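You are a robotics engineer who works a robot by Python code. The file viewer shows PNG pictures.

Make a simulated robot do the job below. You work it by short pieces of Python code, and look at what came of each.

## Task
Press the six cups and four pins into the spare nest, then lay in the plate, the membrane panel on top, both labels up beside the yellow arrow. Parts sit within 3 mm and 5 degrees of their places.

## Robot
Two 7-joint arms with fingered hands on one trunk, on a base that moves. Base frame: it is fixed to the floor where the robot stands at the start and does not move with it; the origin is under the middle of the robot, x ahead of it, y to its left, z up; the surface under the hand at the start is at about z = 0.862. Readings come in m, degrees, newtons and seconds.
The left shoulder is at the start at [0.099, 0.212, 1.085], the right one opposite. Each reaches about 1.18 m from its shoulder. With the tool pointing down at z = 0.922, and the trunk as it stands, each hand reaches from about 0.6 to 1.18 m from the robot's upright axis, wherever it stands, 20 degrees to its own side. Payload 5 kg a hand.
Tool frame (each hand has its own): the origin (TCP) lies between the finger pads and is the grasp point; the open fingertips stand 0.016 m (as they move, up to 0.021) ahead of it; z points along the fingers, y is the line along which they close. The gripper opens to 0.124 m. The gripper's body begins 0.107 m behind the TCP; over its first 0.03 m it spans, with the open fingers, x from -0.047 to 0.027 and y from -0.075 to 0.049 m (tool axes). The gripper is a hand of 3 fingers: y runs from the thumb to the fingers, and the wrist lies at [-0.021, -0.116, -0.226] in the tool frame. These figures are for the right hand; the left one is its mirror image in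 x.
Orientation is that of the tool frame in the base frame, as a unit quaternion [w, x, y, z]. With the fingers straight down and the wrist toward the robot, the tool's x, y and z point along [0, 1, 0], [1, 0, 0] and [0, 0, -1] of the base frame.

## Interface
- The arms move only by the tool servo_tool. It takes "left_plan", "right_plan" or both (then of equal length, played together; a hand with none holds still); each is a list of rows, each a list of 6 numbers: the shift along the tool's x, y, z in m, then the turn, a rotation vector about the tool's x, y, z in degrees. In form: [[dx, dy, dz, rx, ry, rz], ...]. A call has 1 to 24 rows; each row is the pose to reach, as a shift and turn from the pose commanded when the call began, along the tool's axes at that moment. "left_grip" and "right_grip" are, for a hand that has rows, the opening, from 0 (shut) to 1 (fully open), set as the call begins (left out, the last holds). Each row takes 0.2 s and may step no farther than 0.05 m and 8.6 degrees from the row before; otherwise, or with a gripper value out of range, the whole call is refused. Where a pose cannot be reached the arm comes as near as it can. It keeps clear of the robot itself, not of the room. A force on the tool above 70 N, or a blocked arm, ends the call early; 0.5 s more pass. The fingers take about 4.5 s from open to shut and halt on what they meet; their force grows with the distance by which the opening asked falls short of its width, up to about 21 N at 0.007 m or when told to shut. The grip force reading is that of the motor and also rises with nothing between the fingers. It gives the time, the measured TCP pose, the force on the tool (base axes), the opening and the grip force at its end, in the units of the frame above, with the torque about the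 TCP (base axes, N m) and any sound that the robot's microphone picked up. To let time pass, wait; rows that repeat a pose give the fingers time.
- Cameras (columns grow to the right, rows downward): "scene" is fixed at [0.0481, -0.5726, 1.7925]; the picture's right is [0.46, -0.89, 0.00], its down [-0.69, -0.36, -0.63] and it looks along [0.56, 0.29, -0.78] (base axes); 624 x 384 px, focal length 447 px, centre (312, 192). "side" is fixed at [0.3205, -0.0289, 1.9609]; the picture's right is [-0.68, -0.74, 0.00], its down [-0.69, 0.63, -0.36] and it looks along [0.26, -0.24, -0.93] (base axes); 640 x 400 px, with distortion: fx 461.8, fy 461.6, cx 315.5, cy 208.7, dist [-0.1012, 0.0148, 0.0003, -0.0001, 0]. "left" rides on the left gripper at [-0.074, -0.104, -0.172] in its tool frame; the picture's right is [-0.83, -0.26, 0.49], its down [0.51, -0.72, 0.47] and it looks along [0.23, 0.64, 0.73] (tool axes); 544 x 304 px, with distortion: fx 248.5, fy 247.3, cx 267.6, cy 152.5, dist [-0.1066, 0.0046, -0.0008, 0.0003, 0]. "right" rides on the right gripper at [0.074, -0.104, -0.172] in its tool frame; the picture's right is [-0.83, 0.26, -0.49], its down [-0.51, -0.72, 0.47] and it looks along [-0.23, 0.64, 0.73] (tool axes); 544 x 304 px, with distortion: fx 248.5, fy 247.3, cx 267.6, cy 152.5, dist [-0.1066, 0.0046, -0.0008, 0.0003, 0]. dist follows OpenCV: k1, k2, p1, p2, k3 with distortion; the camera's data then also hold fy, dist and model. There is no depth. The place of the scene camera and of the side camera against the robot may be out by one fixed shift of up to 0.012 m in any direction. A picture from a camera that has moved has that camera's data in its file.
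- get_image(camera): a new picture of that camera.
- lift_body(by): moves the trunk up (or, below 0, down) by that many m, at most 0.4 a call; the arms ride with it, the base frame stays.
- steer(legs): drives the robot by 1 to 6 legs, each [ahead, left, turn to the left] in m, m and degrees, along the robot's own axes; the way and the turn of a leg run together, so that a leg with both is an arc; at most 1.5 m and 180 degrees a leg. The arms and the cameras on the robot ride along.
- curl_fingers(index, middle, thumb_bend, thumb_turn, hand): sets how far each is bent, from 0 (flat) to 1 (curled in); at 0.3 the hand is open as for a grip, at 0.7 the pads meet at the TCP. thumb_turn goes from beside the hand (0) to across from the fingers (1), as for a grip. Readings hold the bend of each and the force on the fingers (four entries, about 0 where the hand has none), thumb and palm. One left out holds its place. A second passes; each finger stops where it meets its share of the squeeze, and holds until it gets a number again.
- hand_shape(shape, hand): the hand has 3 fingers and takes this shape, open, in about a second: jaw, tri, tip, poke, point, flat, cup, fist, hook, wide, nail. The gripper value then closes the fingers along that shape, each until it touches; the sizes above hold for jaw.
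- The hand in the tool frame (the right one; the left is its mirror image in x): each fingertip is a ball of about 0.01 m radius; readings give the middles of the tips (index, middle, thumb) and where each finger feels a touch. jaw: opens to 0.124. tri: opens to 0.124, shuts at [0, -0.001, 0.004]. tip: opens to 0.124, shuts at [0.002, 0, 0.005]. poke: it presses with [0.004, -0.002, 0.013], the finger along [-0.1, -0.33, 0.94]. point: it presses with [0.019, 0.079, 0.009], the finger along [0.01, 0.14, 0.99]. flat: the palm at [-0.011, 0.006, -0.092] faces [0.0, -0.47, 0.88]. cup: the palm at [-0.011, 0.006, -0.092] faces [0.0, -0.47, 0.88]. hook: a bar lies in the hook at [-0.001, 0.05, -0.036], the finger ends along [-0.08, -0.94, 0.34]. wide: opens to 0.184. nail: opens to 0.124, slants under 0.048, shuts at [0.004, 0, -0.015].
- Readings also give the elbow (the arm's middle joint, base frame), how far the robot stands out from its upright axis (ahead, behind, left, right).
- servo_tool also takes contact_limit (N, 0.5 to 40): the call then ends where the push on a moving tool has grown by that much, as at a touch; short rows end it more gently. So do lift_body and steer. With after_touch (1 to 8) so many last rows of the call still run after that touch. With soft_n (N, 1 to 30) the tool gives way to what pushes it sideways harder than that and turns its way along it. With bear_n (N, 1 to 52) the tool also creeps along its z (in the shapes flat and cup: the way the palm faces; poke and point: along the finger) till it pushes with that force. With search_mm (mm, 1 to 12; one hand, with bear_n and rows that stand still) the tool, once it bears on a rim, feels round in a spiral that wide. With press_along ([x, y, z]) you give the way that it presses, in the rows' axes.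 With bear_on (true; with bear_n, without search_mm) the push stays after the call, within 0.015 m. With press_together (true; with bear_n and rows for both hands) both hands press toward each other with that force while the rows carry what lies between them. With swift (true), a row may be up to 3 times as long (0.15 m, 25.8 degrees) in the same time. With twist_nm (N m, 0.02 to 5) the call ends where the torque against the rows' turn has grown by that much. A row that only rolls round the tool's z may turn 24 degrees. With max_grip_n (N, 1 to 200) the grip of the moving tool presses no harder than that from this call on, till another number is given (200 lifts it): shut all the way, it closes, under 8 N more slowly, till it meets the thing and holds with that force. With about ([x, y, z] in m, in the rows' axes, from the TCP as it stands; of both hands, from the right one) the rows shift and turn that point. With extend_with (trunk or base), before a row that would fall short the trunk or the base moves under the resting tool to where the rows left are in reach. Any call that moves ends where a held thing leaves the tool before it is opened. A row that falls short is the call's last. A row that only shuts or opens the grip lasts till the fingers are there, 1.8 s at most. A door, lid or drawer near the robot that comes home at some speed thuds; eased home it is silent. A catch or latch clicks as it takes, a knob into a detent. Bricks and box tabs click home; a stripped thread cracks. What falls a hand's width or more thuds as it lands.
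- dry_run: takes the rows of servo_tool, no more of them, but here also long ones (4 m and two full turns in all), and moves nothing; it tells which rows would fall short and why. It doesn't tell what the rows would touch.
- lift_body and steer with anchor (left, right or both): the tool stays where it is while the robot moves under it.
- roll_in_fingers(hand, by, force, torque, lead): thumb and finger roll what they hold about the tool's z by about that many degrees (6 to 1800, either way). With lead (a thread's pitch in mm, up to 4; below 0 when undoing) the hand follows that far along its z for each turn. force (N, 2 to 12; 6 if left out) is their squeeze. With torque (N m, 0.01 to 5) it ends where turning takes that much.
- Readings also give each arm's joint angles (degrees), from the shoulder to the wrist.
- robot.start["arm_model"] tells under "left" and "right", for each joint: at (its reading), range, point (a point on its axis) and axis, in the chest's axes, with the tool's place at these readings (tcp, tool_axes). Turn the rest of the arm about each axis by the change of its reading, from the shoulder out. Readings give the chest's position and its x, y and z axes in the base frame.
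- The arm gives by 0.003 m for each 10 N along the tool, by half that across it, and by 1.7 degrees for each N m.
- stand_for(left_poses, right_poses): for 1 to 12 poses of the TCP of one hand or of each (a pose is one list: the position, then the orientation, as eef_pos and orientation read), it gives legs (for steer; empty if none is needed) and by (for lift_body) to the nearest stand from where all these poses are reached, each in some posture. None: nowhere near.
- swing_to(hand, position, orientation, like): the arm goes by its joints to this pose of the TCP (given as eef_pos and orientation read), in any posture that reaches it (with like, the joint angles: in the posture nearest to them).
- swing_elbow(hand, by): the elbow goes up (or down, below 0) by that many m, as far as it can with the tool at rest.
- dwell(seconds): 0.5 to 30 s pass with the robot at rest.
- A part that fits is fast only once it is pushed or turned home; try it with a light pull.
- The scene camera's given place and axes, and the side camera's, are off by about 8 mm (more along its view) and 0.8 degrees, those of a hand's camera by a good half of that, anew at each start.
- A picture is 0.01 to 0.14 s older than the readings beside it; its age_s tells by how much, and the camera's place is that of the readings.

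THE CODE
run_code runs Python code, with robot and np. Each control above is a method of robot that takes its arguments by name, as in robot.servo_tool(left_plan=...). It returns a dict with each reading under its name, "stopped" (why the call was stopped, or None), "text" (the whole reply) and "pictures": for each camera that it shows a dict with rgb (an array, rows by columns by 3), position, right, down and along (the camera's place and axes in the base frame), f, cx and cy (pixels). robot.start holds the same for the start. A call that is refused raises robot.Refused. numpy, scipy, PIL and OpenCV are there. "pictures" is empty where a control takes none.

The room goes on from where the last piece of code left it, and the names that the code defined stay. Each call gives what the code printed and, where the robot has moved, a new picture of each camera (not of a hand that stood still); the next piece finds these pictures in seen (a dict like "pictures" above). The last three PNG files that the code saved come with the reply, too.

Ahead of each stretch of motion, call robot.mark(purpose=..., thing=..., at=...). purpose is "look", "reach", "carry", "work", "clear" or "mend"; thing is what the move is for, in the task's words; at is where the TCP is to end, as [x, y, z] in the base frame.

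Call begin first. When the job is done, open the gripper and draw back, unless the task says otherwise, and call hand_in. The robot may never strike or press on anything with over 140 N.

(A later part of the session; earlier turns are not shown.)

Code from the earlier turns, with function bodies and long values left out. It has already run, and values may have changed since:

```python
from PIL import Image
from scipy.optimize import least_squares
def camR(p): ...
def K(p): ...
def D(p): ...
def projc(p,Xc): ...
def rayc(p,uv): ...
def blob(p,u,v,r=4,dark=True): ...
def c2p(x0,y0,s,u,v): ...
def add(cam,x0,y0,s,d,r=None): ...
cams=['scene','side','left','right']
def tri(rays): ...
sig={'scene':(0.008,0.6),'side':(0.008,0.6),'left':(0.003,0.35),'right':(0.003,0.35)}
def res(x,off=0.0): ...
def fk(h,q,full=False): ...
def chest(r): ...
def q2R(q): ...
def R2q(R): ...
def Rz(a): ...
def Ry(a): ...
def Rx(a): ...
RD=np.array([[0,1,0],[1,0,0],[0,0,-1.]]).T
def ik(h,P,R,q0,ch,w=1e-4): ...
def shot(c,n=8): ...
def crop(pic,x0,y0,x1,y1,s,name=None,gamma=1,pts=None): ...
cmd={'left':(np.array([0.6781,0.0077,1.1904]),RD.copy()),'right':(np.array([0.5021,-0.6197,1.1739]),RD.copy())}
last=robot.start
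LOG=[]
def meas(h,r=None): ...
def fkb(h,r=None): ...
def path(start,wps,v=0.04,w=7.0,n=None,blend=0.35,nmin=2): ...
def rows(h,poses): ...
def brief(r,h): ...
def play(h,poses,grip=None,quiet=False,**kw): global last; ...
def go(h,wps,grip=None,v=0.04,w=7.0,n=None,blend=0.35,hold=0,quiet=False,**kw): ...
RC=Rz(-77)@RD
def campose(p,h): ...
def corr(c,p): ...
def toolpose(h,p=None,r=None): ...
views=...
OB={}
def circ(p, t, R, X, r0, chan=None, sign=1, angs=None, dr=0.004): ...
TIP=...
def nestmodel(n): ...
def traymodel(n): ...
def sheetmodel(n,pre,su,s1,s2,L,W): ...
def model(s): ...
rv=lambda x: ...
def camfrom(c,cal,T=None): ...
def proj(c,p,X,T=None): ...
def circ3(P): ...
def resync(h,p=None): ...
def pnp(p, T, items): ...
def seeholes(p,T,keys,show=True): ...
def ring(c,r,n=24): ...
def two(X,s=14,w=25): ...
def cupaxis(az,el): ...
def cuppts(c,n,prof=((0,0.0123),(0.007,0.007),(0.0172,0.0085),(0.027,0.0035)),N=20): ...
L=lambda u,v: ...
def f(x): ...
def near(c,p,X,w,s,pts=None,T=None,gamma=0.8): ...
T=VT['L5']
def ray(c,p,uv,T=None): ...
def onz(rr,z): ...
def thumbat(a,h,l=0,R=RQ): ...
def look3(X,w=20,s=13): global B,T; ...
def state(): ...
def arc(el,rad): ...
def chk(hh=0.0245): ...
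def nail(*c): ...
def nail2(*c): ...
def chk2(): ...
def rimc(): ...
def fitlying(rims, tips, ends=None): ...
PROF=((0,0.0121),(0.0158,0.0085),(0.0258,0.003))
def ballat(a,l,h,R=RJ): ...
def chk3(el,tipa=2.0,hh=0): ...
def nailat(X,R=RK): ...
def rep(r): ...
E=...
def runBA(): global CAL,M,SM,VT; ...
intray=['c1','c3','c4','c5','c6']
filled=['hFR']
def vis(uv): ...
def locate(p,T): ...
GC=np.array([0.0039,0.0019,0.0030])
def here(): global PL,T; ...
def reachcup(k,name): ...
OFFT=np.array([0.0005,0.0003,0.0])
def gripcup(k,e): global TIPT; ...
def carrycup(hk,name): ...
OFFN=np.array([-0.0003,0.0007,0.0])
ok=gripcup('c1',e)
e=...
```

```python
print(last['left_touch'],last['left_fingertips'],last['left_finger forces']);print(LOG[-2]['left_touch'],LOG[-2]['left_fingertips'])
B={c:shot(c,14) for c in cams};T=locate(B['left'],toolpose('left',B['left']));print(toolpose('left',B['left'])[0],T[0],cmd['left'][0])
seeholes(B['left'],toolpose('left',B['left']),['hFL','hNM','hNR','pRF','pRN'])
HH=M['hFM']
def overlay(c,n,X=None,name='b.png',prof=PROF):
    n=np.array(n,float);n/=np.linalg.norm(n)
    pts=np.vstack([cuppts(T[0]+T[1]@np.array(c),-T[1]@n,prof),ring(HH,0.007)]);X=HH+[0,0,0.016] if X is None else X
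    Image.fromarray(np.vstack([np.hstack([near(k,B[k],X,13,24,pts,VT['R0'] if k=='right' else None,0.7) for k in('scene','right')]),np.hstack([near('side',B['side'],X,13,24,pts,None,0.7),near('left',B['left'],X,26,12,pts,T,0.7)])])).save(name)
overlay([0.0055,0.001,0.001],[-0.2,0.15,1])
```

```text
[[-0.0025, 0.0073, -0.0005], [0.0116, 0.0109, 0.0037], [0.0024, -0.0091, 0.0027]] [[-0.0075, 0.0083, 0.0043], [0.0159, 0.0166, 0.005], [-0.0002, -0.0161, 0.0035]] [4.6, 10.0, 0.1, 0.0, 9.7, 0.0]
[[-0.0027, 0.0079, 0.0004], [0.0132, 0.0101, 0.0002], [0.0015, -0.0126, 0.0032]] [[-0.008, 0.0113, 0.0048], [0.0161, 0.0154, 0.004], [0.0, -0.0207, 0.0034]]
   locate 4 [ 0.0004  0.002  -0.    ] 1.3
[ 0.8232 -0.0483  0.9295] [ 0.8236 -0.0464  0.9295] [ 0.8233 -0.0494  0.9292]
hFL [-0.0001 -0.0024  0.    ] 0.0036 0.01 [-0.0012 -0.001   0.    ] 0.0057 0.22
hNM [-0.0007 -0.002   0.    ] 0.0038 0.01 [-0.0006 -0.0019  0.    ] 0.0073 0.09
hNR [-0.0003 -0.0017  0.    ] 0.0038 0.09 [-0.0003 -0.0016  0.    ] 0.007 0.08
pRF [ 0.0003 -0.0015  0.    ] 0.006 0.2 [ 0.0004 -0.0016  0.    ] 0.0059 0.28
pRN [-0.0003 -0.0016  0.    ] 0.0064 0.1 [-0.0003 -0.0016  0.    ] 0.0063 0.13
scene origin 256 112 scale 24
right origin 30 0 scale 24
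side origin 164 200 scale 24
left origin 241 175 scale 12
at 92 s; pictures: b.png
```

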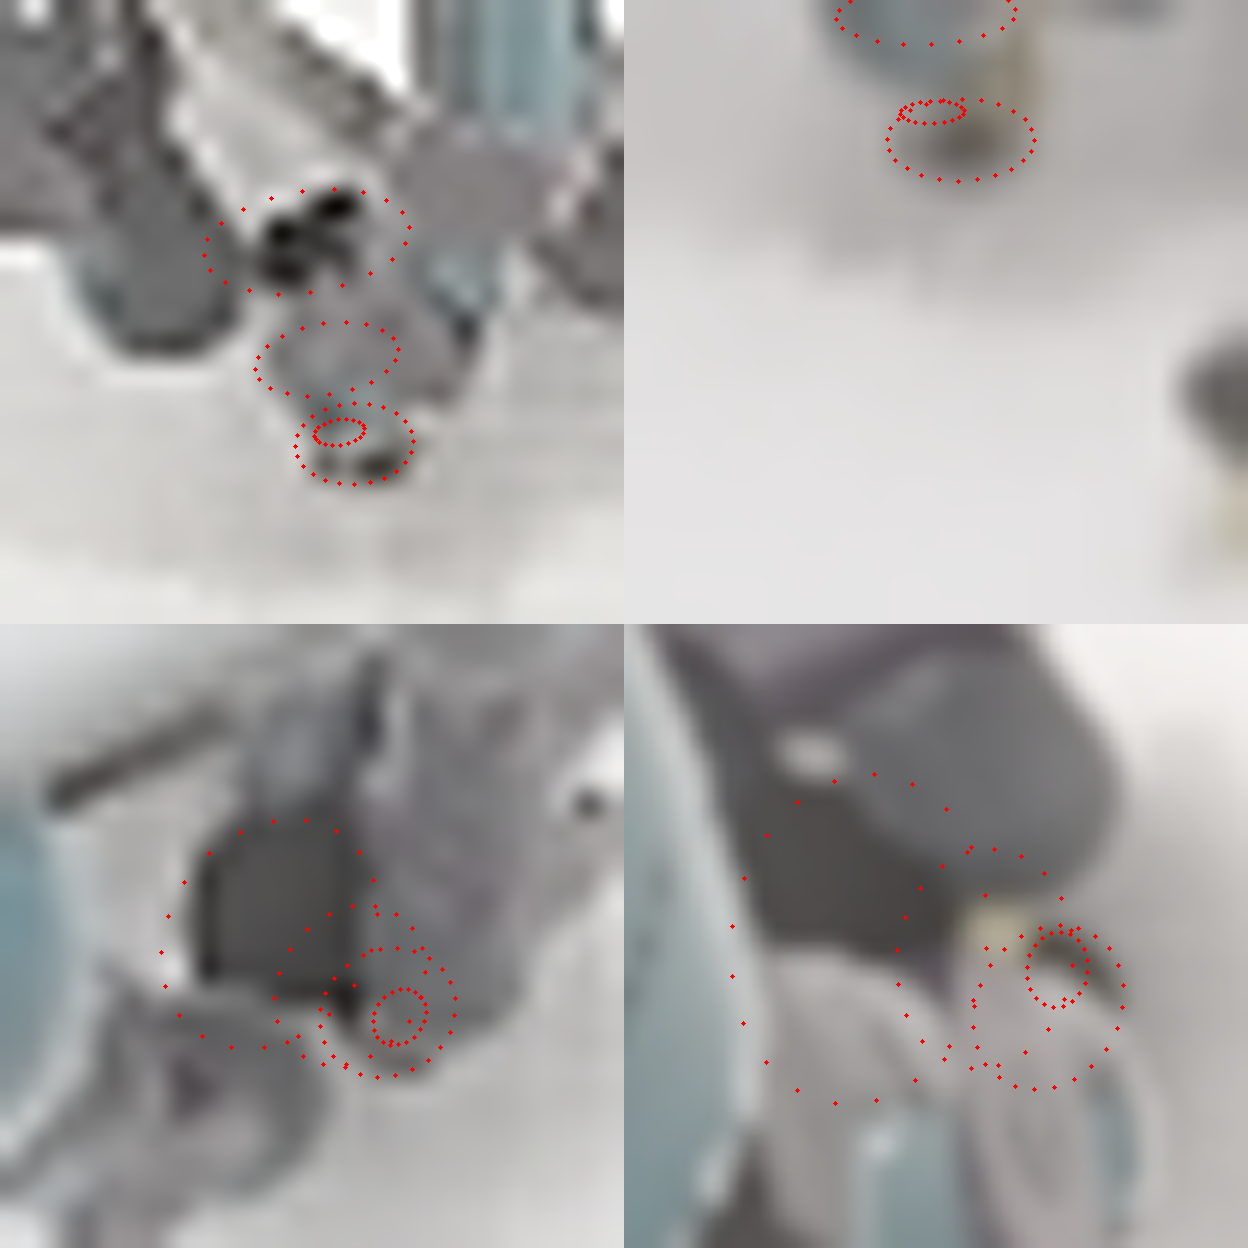

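```python
RW=Rz(-112)@RD@Rx(10)
tipT=np.array([0.005,0.0095,0.0255])
offW=np.array([-0.0003,-0.0015,-0.0003])
r=go('left',[(HH+[0,0,0.005]-RW@tipT+offW,RW)],w=8)
B={c:shot(c,12) for c in cams};T=locate(B['left'],toolpose('left',B['left']));print(T[0],cmd['left'][0],T[1].T@(HH-T[0]))
overlay([0.005,0.0025,0.0],[0,0.27,1])
Image.fromarray(np.hstack([near(k,B[k],HH+[0,0,0.008],10,26,None,VT['R0'] if k=='right' else None,0.7) for k in('scene','right','side')])).save('a.png')
```

```text
t 93.8 stopped None
   eef_pos [0.8248, -0.0452, 0.9303];   force [0.0, 0.1, 0.4];   wrist_torque [0.03, -0.02, -0.09];   grip_width 0.0097;   grasp_force 12.2;   finger forces [3.2, 10.4, 0.0, 0.1, 9.7, 0.0];   fingertips [[-0.0092, 0.0079, 0.0042], [0.0159, 0.0166, 0.005], [0.0017, -0.0169, 0.0031]];   bend [0.7, 0.66, 0.65, 1.0];   joint angles [122.6, 16.8, -71.6, 67.9, 103.9, -91.6, -59.5];
   cmd [ 0.8258 -0.0454  0.9297] fk [ 0.8254 -0.0457  0.9315] rot err [ 0.09  0.19 -0.2 ]
   + left_touch [[-0.0022, 0.0077, -0.0008], [0.012, 0.0113, 0.0046], [0.0025, -0.009, 0.0031]]
   + left joints allow a turn about the tool's z of [100.0, -240.0]
   locate 4 [0.0004 0.0026 0.0001] 2.2
[ 0.8261 -0.043   0.9306] [ 0.8258 -0.0454  0.9297] [0.0055 0.0113 0.0308]
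scene origin 256 112 scale 24
right origin 30 0 scale 24
side origin 164 200 scale 24
left origin 239 172 scale 12
scene origin 260 117 scale 26
right origin 33 0 scale 26
side origin 168 204 scale 26
at 94 s; pictures: scene, left, side, b.png, a.png
```

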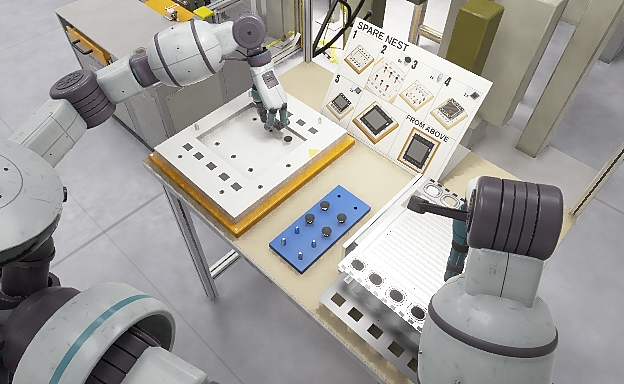

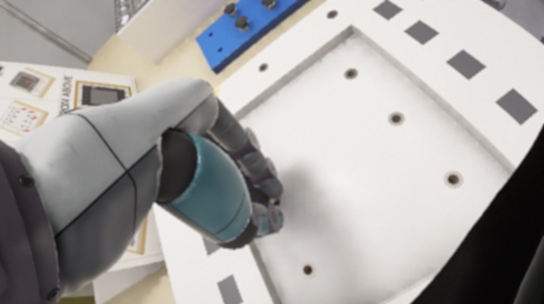

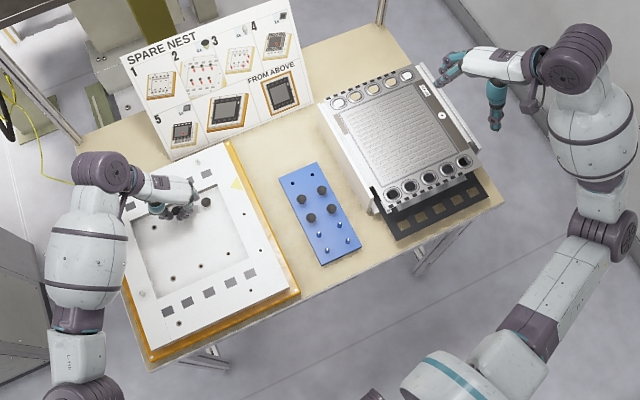

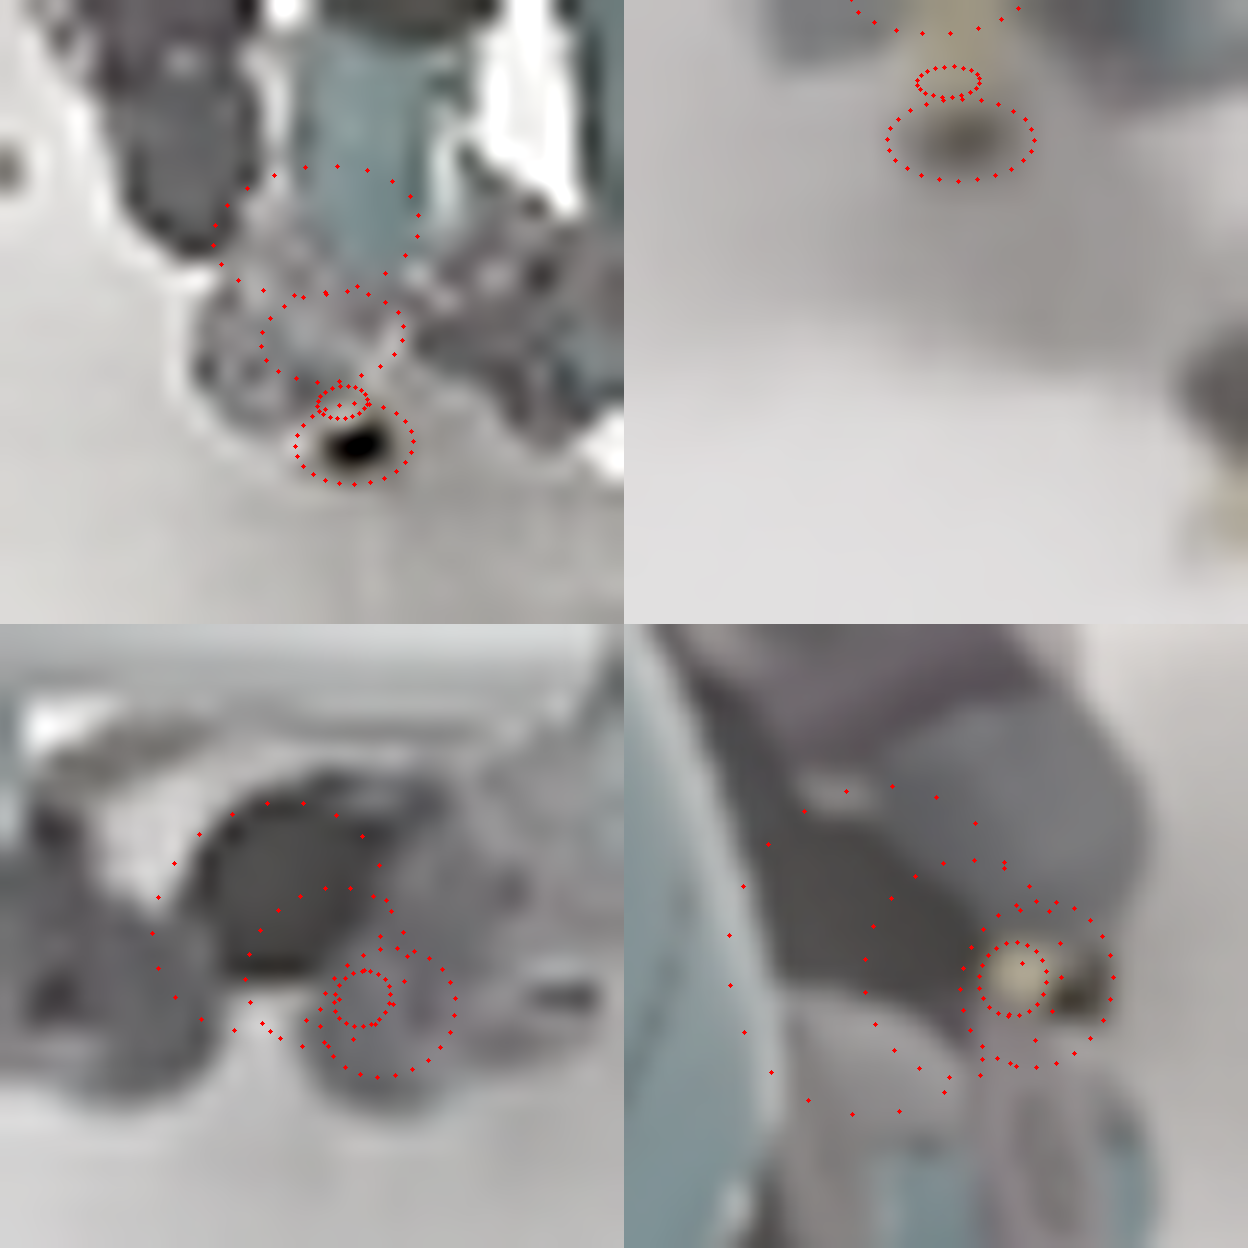

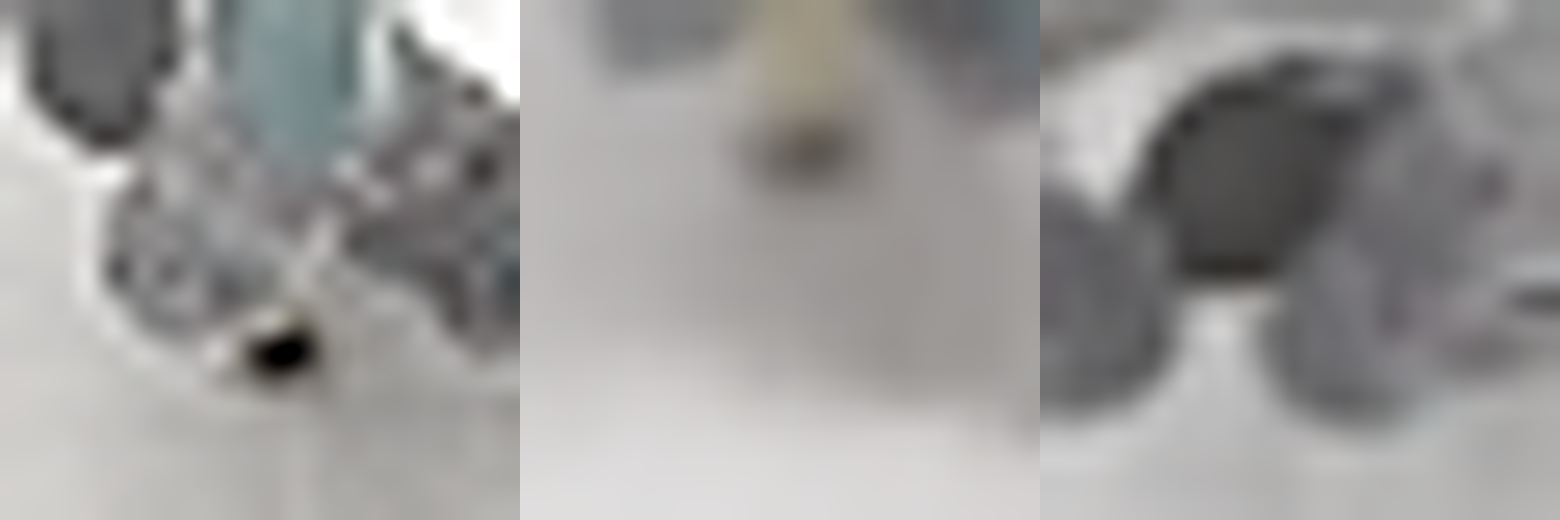

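```python
p0=cmd['left'][0]+RW@np.array([-0.0004,0.0006,0])
r=play('left',[(p0-[0,0,z],RW) for z in(0.003,0.005,0.007,0.009)])
B={c:shot(c,8) for c in cams};T=locate(B['left'],toolpose('left',B['left']));print(T[0],cmd['left'][0],T[1].T@(HH-T[0]))
overlay([0.008,0.0025,0.0],[-0.07,0.27,1])
```

```text
t 95.1 stopped None
   eef_pos [0.823, -0.0457, 0.9241];   force [1.1, 0.2, 4.3];   wrist_torque [-0.03, 0.0, 0.02];   grip_width 0.012;   grasp_force 12.2;   finger forces [1.7, 10.0, 0.1, 0.0, 10.0, 0.0];   fingertips [[-0.0089, 0.0079, 0.0025], [0.0159, 0.0152, 0.0045], [0.0017, -0.0169, 0.0031]];   bend [0.71, 0.67, 0.65, 1.0];   joint angles [122.0, 16.9, -71.7, 68.3, 103.4, -91.1, -59.3];
   cmd [ 0.8252 -0.0458  0.9206] fk [ 0.8246 -0.0464  0.9234] rot err [ 0.18  0.05 -0.09]
   + left_touch [[-0.0015, 0.006, 0.0042], [0.0116, 0.0091, 0.004], [0.0029, -0.0086, 0.002]]
   + left joints allow a turn about the tool's z of [100.0, -240.0]
   locate 4 [0.0009 0.0023 0.0001] 2.4
[ 0.8251 -0.044   0.9233] [ 0.8252 -0.0458  0.9206] [0.006  0.0088 0.0238]
scene origin 256 112 scale 24
right origin 30 0 scale 24
side origin 164 200 scale 24
left origin 236 172 scale 12
at 95 s; pictures: scene, left, side, b.png
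```

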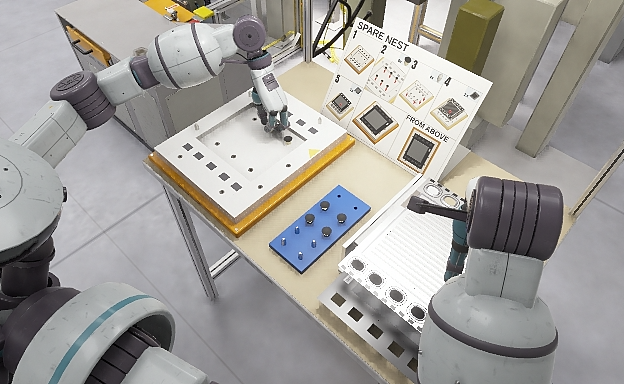

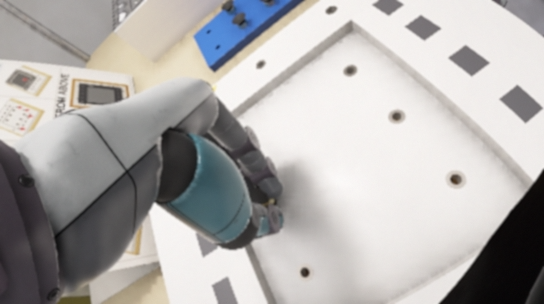

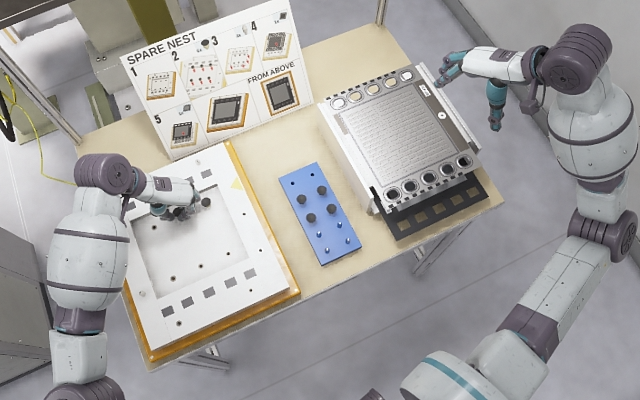

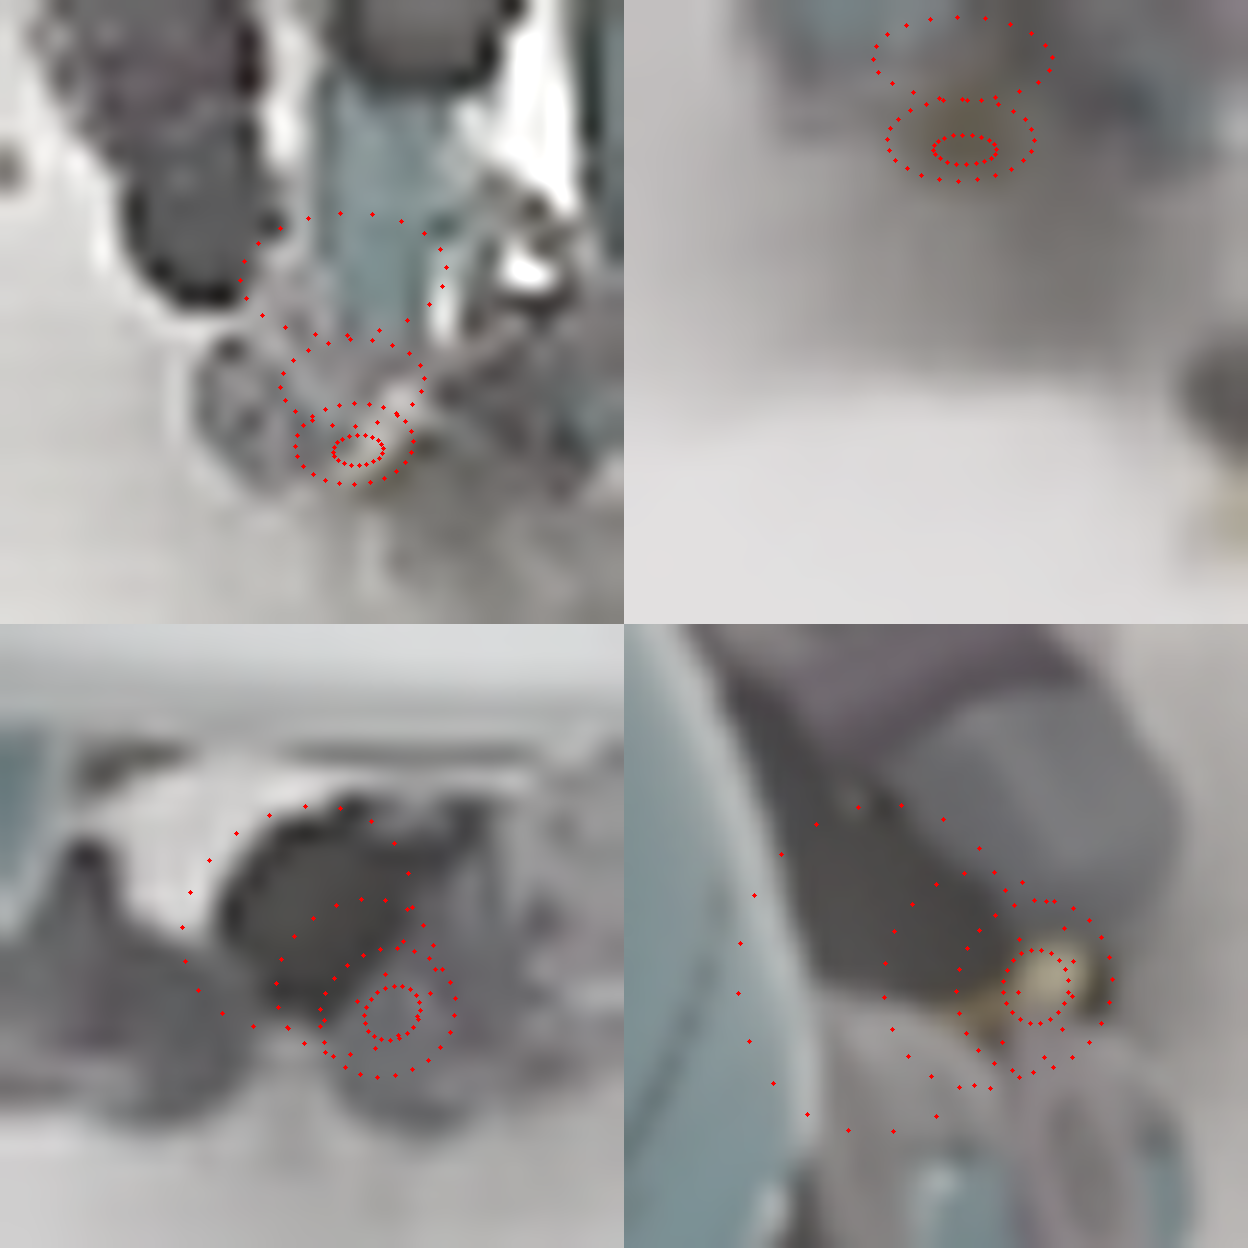

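```python
p0=cmd['left'][0].copy();sh=0.0023*np.array([0.656,0.755,0])
r=play('left',[(p0+[0,0,0.004],RW),(p0+[0,0,0.0065]+0.3*sh,RW),(p0+[0,0,0.0065]+sh,RW)])
B={c:shot(c,14) for c in cams};T=toolpose('left',B['left']);print(T[0],cmd['left'][0],T[1].T@(HH-T[0]))
overlay([0.007,0.0025,-0.001],[-0.09,0.22,1])
Image.fromarray(np.hstack([near(k,B[k],HH+[0,0,0.008],10,26,None,VT['R0'] if k=='right' else None,0.7) for k in('scene','right','side')])).save('a.png')
```

```text
t 96.1 stopped None
   eef_pos [0.8265, -0.0441, 0.9276];   force [0.0, 0.3, 0.6];   wrist_torque [-0.01, 0.01, 0.0];   grip_width 0.0111;   grasp_force 8.2;   finger forces [2.5, 9.0, 0.0, 0.1, 7.5, 0.0];   fingertips [[-0.0083, 0.0095, 0.0042], [0.0163, 0.0158, 0.0049], [0.0017, -0.0169, 0.0031]];   bend [0.71, 0.66, 0.65, 1.0];   joint angles [122.7, 16.9, -72.3, 67.8, 104.2, -91.0, -59.7];
   cmd [ 0.8267 -0.0441  0.9271] fk [ 0.8265 -0.0453  0.929 ] rot err [ 0.18  0.05 -0.09]
   + left_touch [[-0.0017, 0.0073, 0.0009], [0.0118, 0.0113, 0.0035], [0.0026, -0.009, 0.0028]]
   + left joints allow a turn about the tool's z of [100.0, -240.0]
[ 0.827  -0.0452  0.9275] [ 0.8267 -0.0441  0.9271] [0.0038 0.0092 0.0281]
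scene origin 256 112 scale 24
right origin 30 0 scale 24
side origin 164 200 scale 24
left origin 240 172 scale 12
scene origin 260 117 scale 26
right origin 33 0 scale 26
side origin 168 204 scale 26
at 96 s; pictures: scene, left, side, b.png, a.png
```

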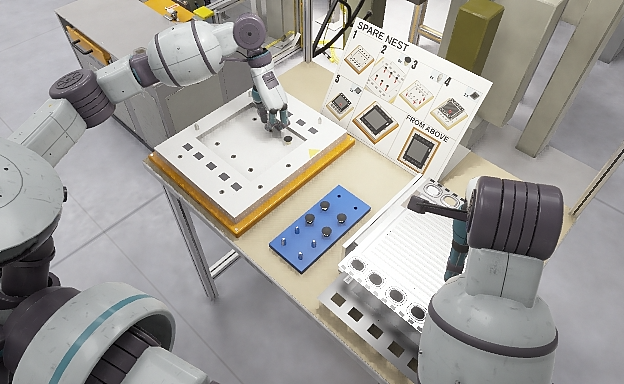

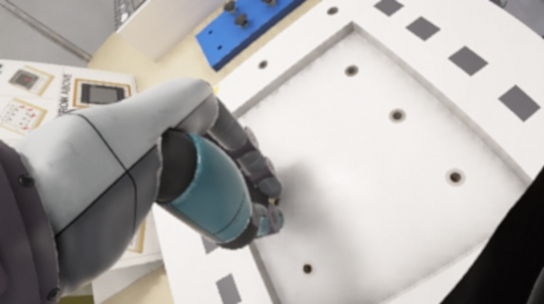

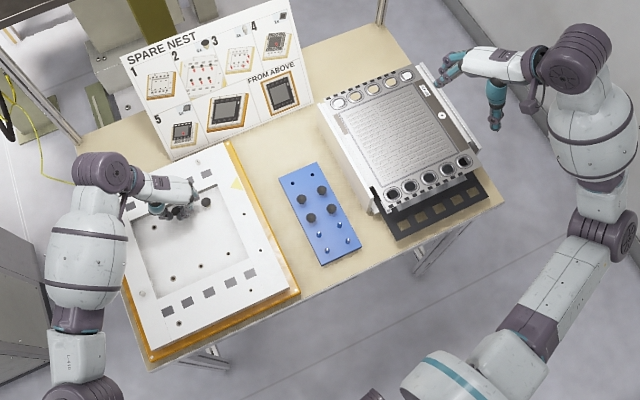

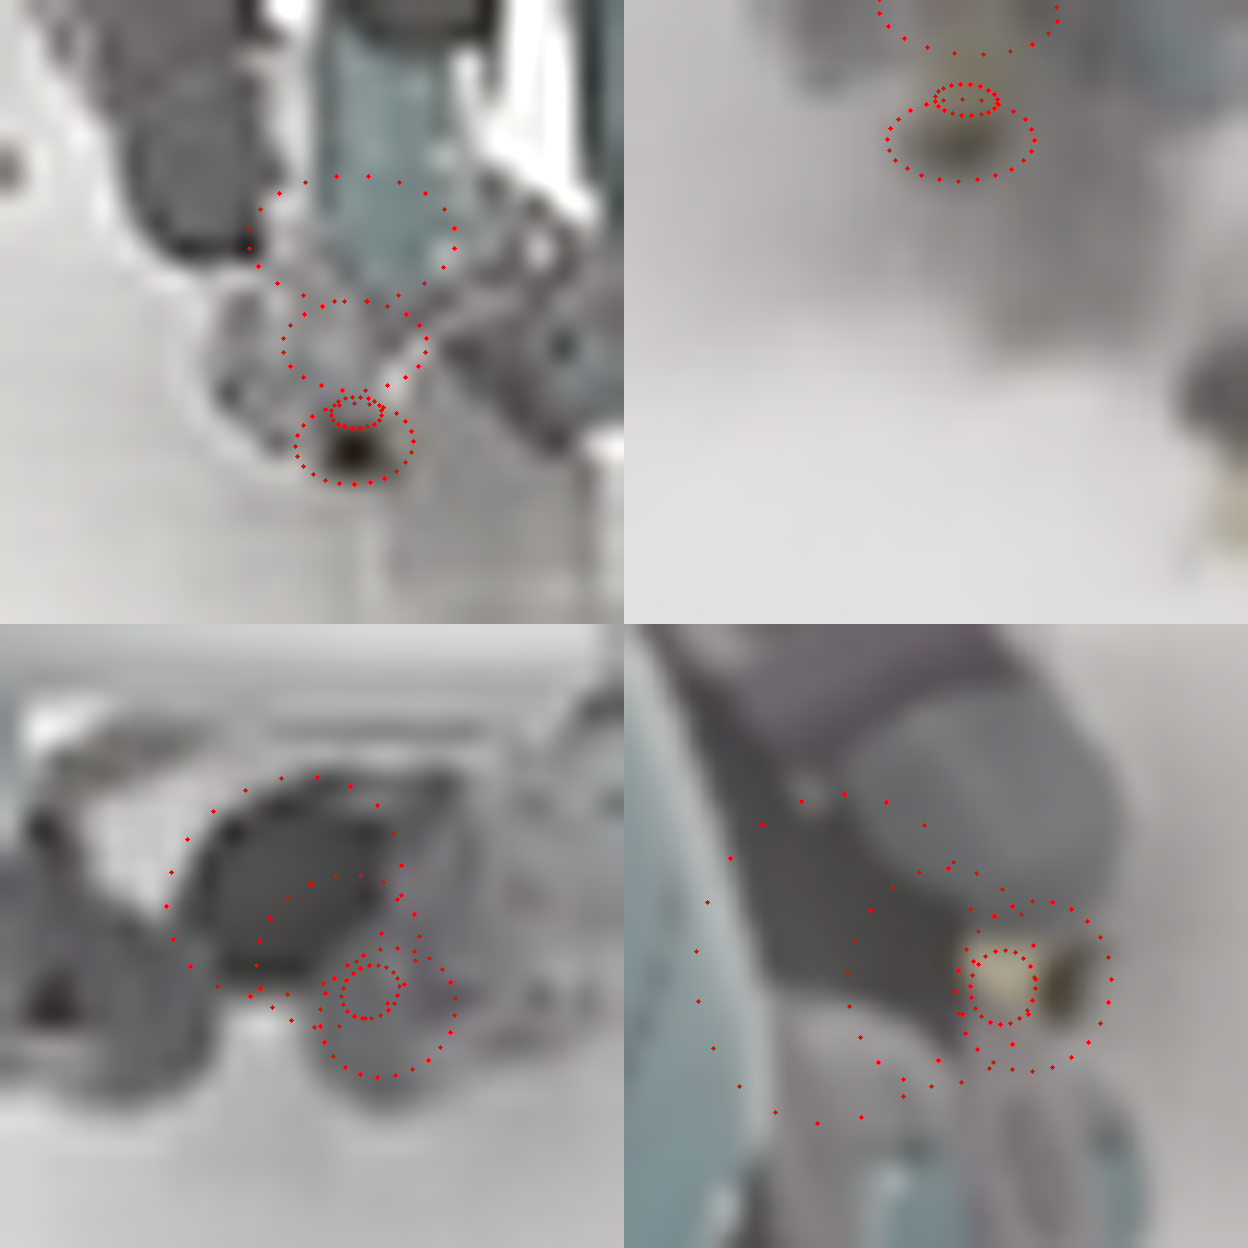

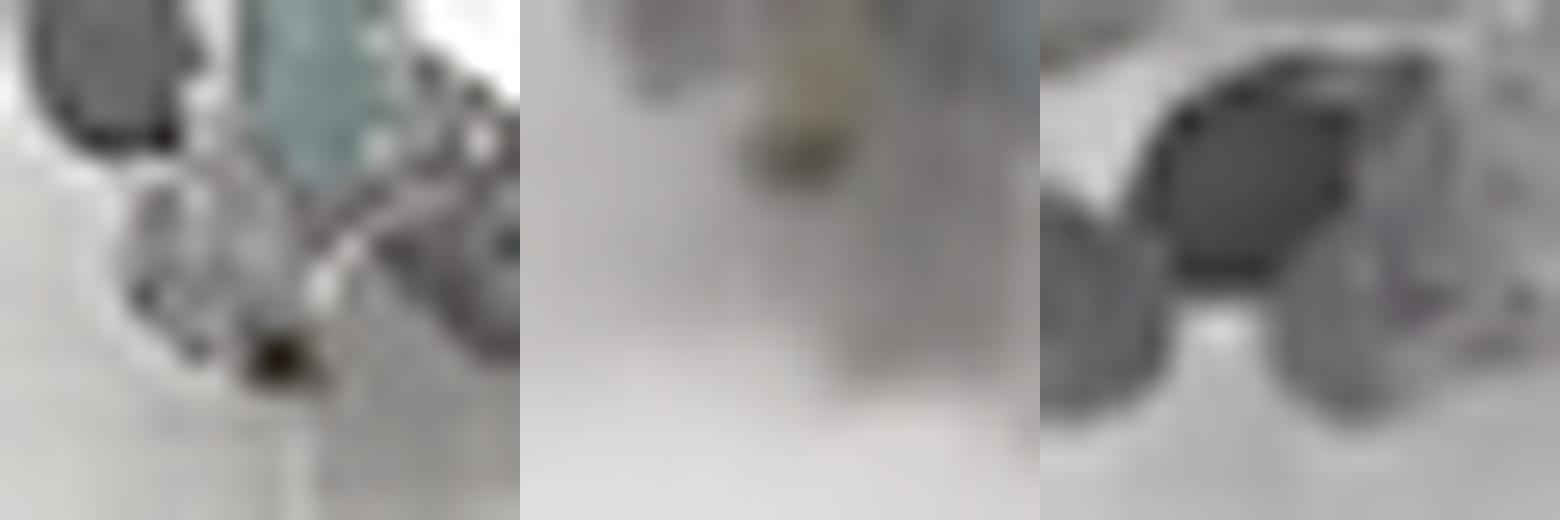

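```python
p0=cmd['left'][0]-0.0011*np.array([0.755,-0.656,0])
r=play('left',[(p0-[0,0,z],RW) for z in(0.0005,0.002,0.004,0.006)])
B={c:shot(c,8) for c in cams};T=toolpose('left',B['left']);print(T[0],cmd['left'][0],T[1].T@(HH-T[0]))
overlay([0.007,0.0025,-0.001],[-0.09,0.22,1])
```

```text
t 97.4 stopped None
   eef_pos [0.8251, -0.0438, 0.9233];   force [1.4, -0.4, 3.1];   wrist_torque [-0.03, 0.0, 0.0];   grip_width 0.0111;   grasp_force 10.4;   finger forces [2.1, 9.6, 0.1, 0.1, 8.6, 0.1];   fingertips [[-0.0075, 0.0083, 0.0047], [0.0163, 0.0158, 0.0049], [0.0017, -0.0169, 0.0031]];   bend [0.7, 0.66, 0.65, 1.0];   joint angles [122.2, 17.2, -72.3, 68.3, 103.9, -90.7, -59.6];
   cmd [ 0.8259 -0.0434  0.9211] fk [ 0.8251 -0.0441  0.9232] rot err [ 0.04 -0.04 -0.1 ]
   + left_touch [[-0.0018, 0.0069, 0.0054], [0.0125, 0.0111, 0.0043], [0.0031, -0.009, 0.0029]]
   + left joints allow a turn about the tool's z of [100.0, -240.0]
[ 0.8254 -0.0444  0.9228] [ 0.8259 -0.0434  0.9211] [0.0055 0.0084 0.0235]
scene origin 256 112 scale 24
right origin 30 0 scale 24
side origin 164 200 scale 24
left origin 236 172 scale 12
at 97 s; pictures: scene, left, side, b.png
```

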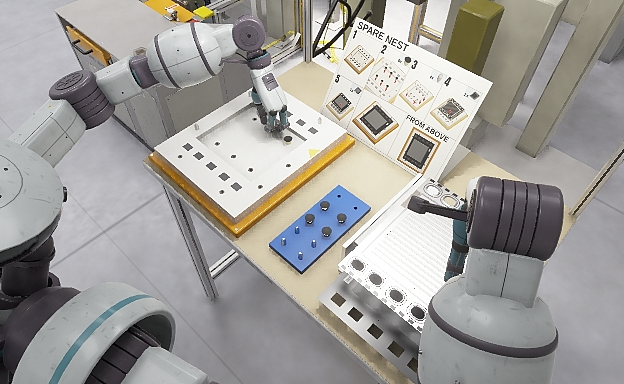

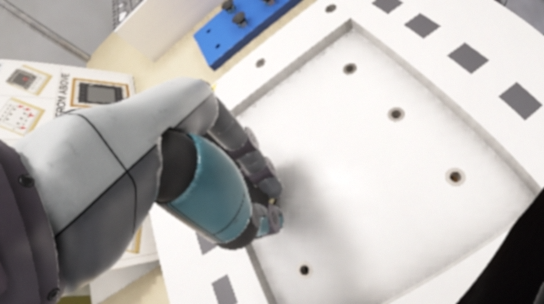

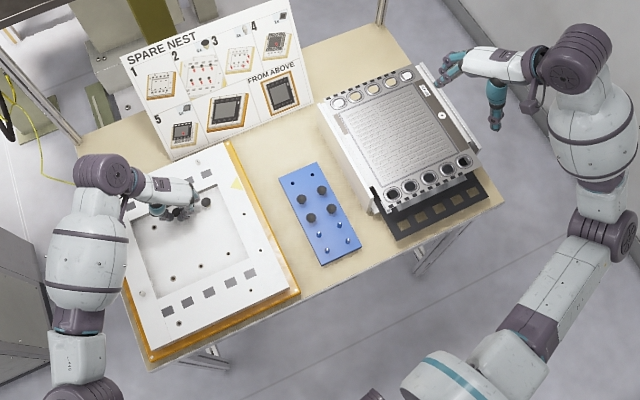

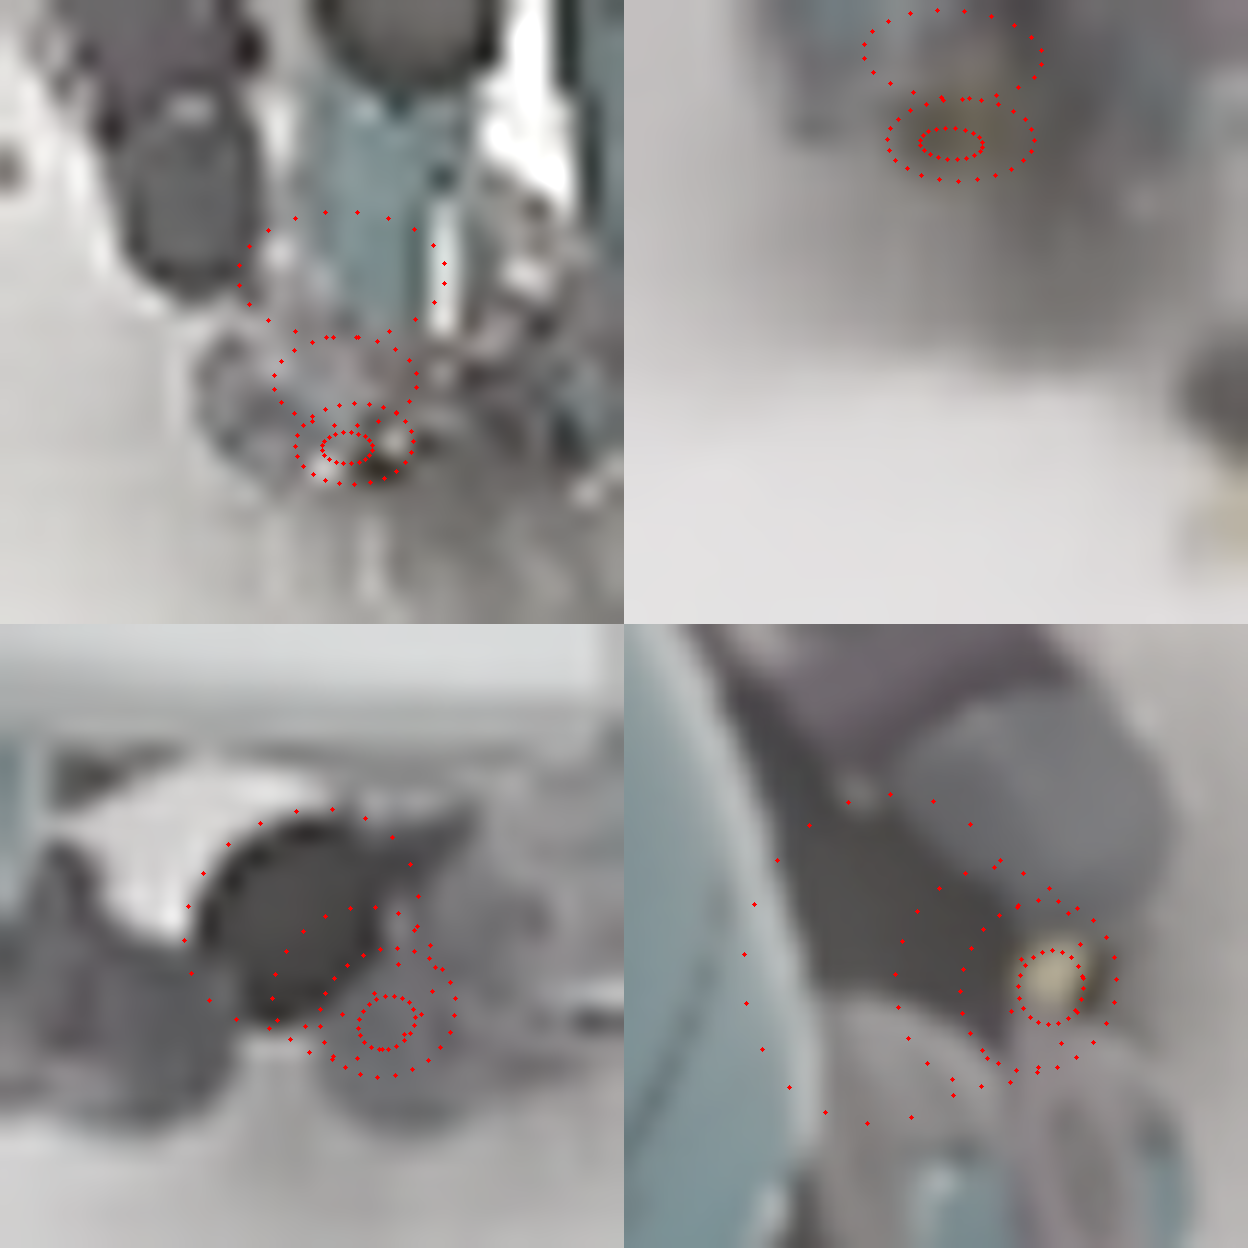

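```python
I=(np.zeros(3),np.eye(3))
a=crop(views['L4']['p'],240,175,300,235,13,None,0.55,proj('left',views['L4']['p'],ring([0.0038,0.002,0.0033],0.0122),I))
b=crop(B['left'],240,175,300,235,13,None,0.55,proj('left',B['left'],np.vstack([cuppts(np.array([0.007,0.0025,0.0]),-np.array([-0.09,0.22,1])/1.028,((0,0.0122),)),last['left_touch']]),I))
Image.fromarray(np.hstack([a,b])).save('a.png')
Image.fromarray(np.hstack([near(k,B[k],HH+[0,0,0.004],8,32,None,VT['R0'] if k=='right' else None,0.7) for k in('scene','right','side')])).save('b.png')
```

```text
scene origin 262 120 scale 32
right origin 35 0 scale 32
side origin 171 207 scale 32
at 97 s; pictures: a.png, b.png
```

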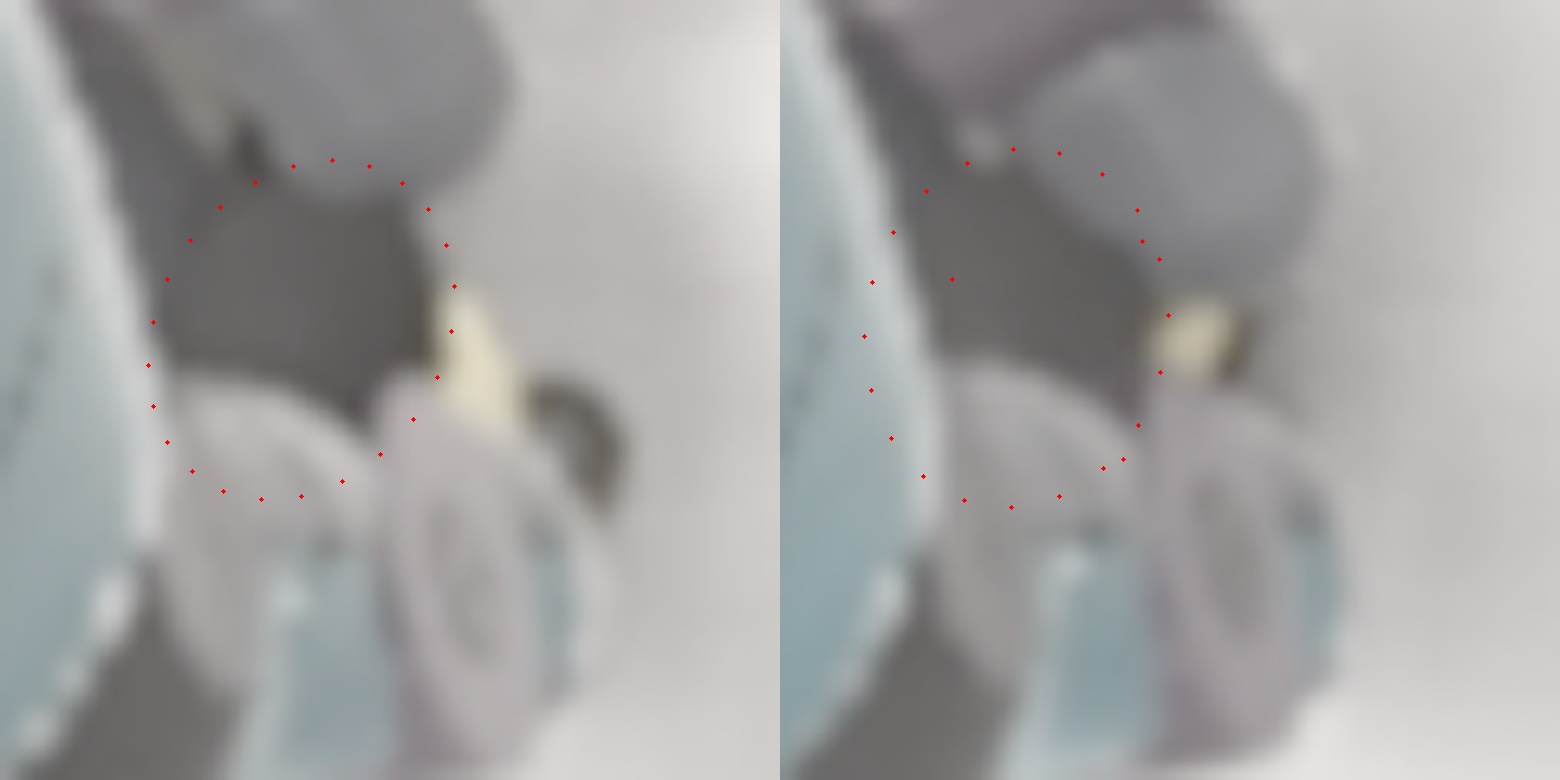

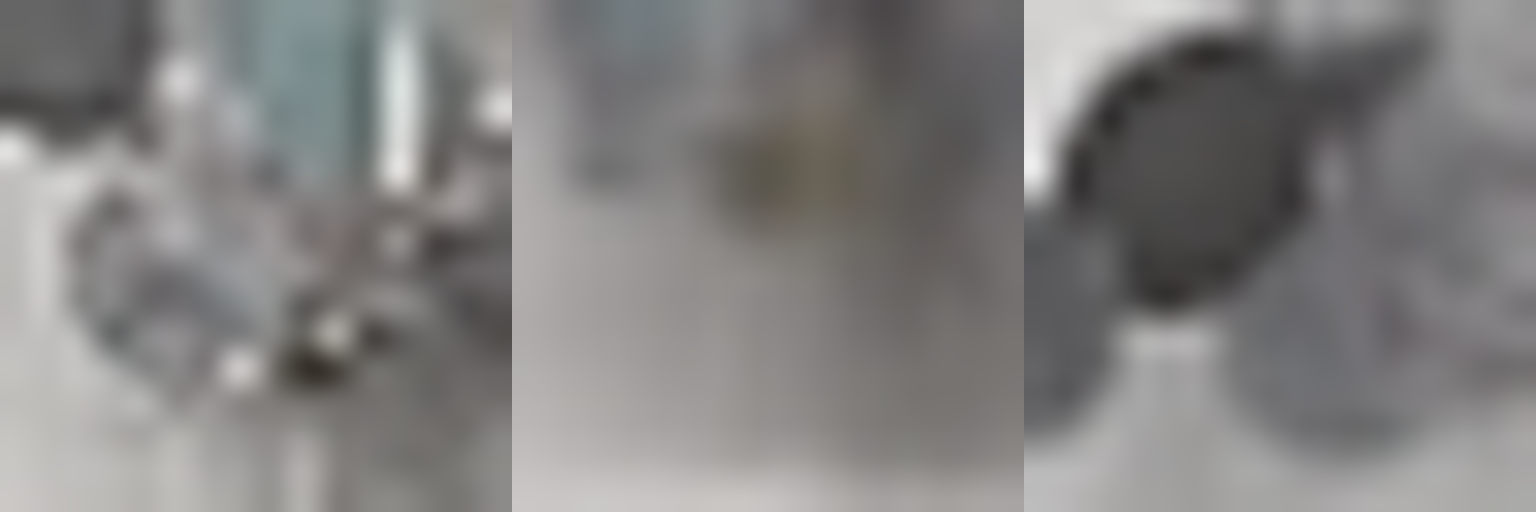

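```python
p0=cmd['left'][0].copy()
r=play('left',[(p0+np.array(d)/1000,RW) for d in[(0.8,-0.2,0),(1.3,-0.3,-0.8),(1.4,-0.3,-2.0)]])
B={c:shot(c,8) for c in cams};T=toolpose('left',B['left']);print(T[0],cmd['left'][0],T[1].T@(HH-T[0]))
overlay([0.007,0.0025,0.0],[-0.05,0.25,1])
```

```text
t 98.5 stopped None
   eef_pos [0.8266, -0.0453, 0.9202];   force [0.0, -2.0, 1.4];   wrist_torque [-0.04, 0.0, -0.02];   grip_width 0.0107;   grasp_force 12.3;   finger forces [3.5, 10.7, 0.0, 0.1, 8.5, 0.1];   fingertips [[-0.0092, 0.0076, 0.004], [0.0163, 0.0158, 0.0049], [0.0017, -0.0169, 0.0031]];   bend [0.7, 0.66, 0.65, 1.0];   joint angles [122.1, 17.0, -72.3, 67.9, 103.8, -90.7, -59.9];
   cmd [ 0.8273 -0.0437  0.9191] fk [ 0.8266 -0.0447  0.9213] rot err [ 0.06  0.07 -0.09]
   + left_touch [[-0.0012, 0.0074, 0.0045], [0.0119, 0.0111, 0.0037], [0.004, -0.0093, 0.0034]]
   + left joints allow a turn about the tool's z of [100.0, -240.0]
[ 0.8269 -0.0449  0.9204] [ 0.8273 -0.0437  0.9191] [0.0039 0.0081 0.021 ]
scene origin 256 112 scale 24
right origin 30 0 scale 24
side origin 164 200 scale 24
left origin 236 171 scale 12
at 98 s; pictures: scene, side, b.png
```

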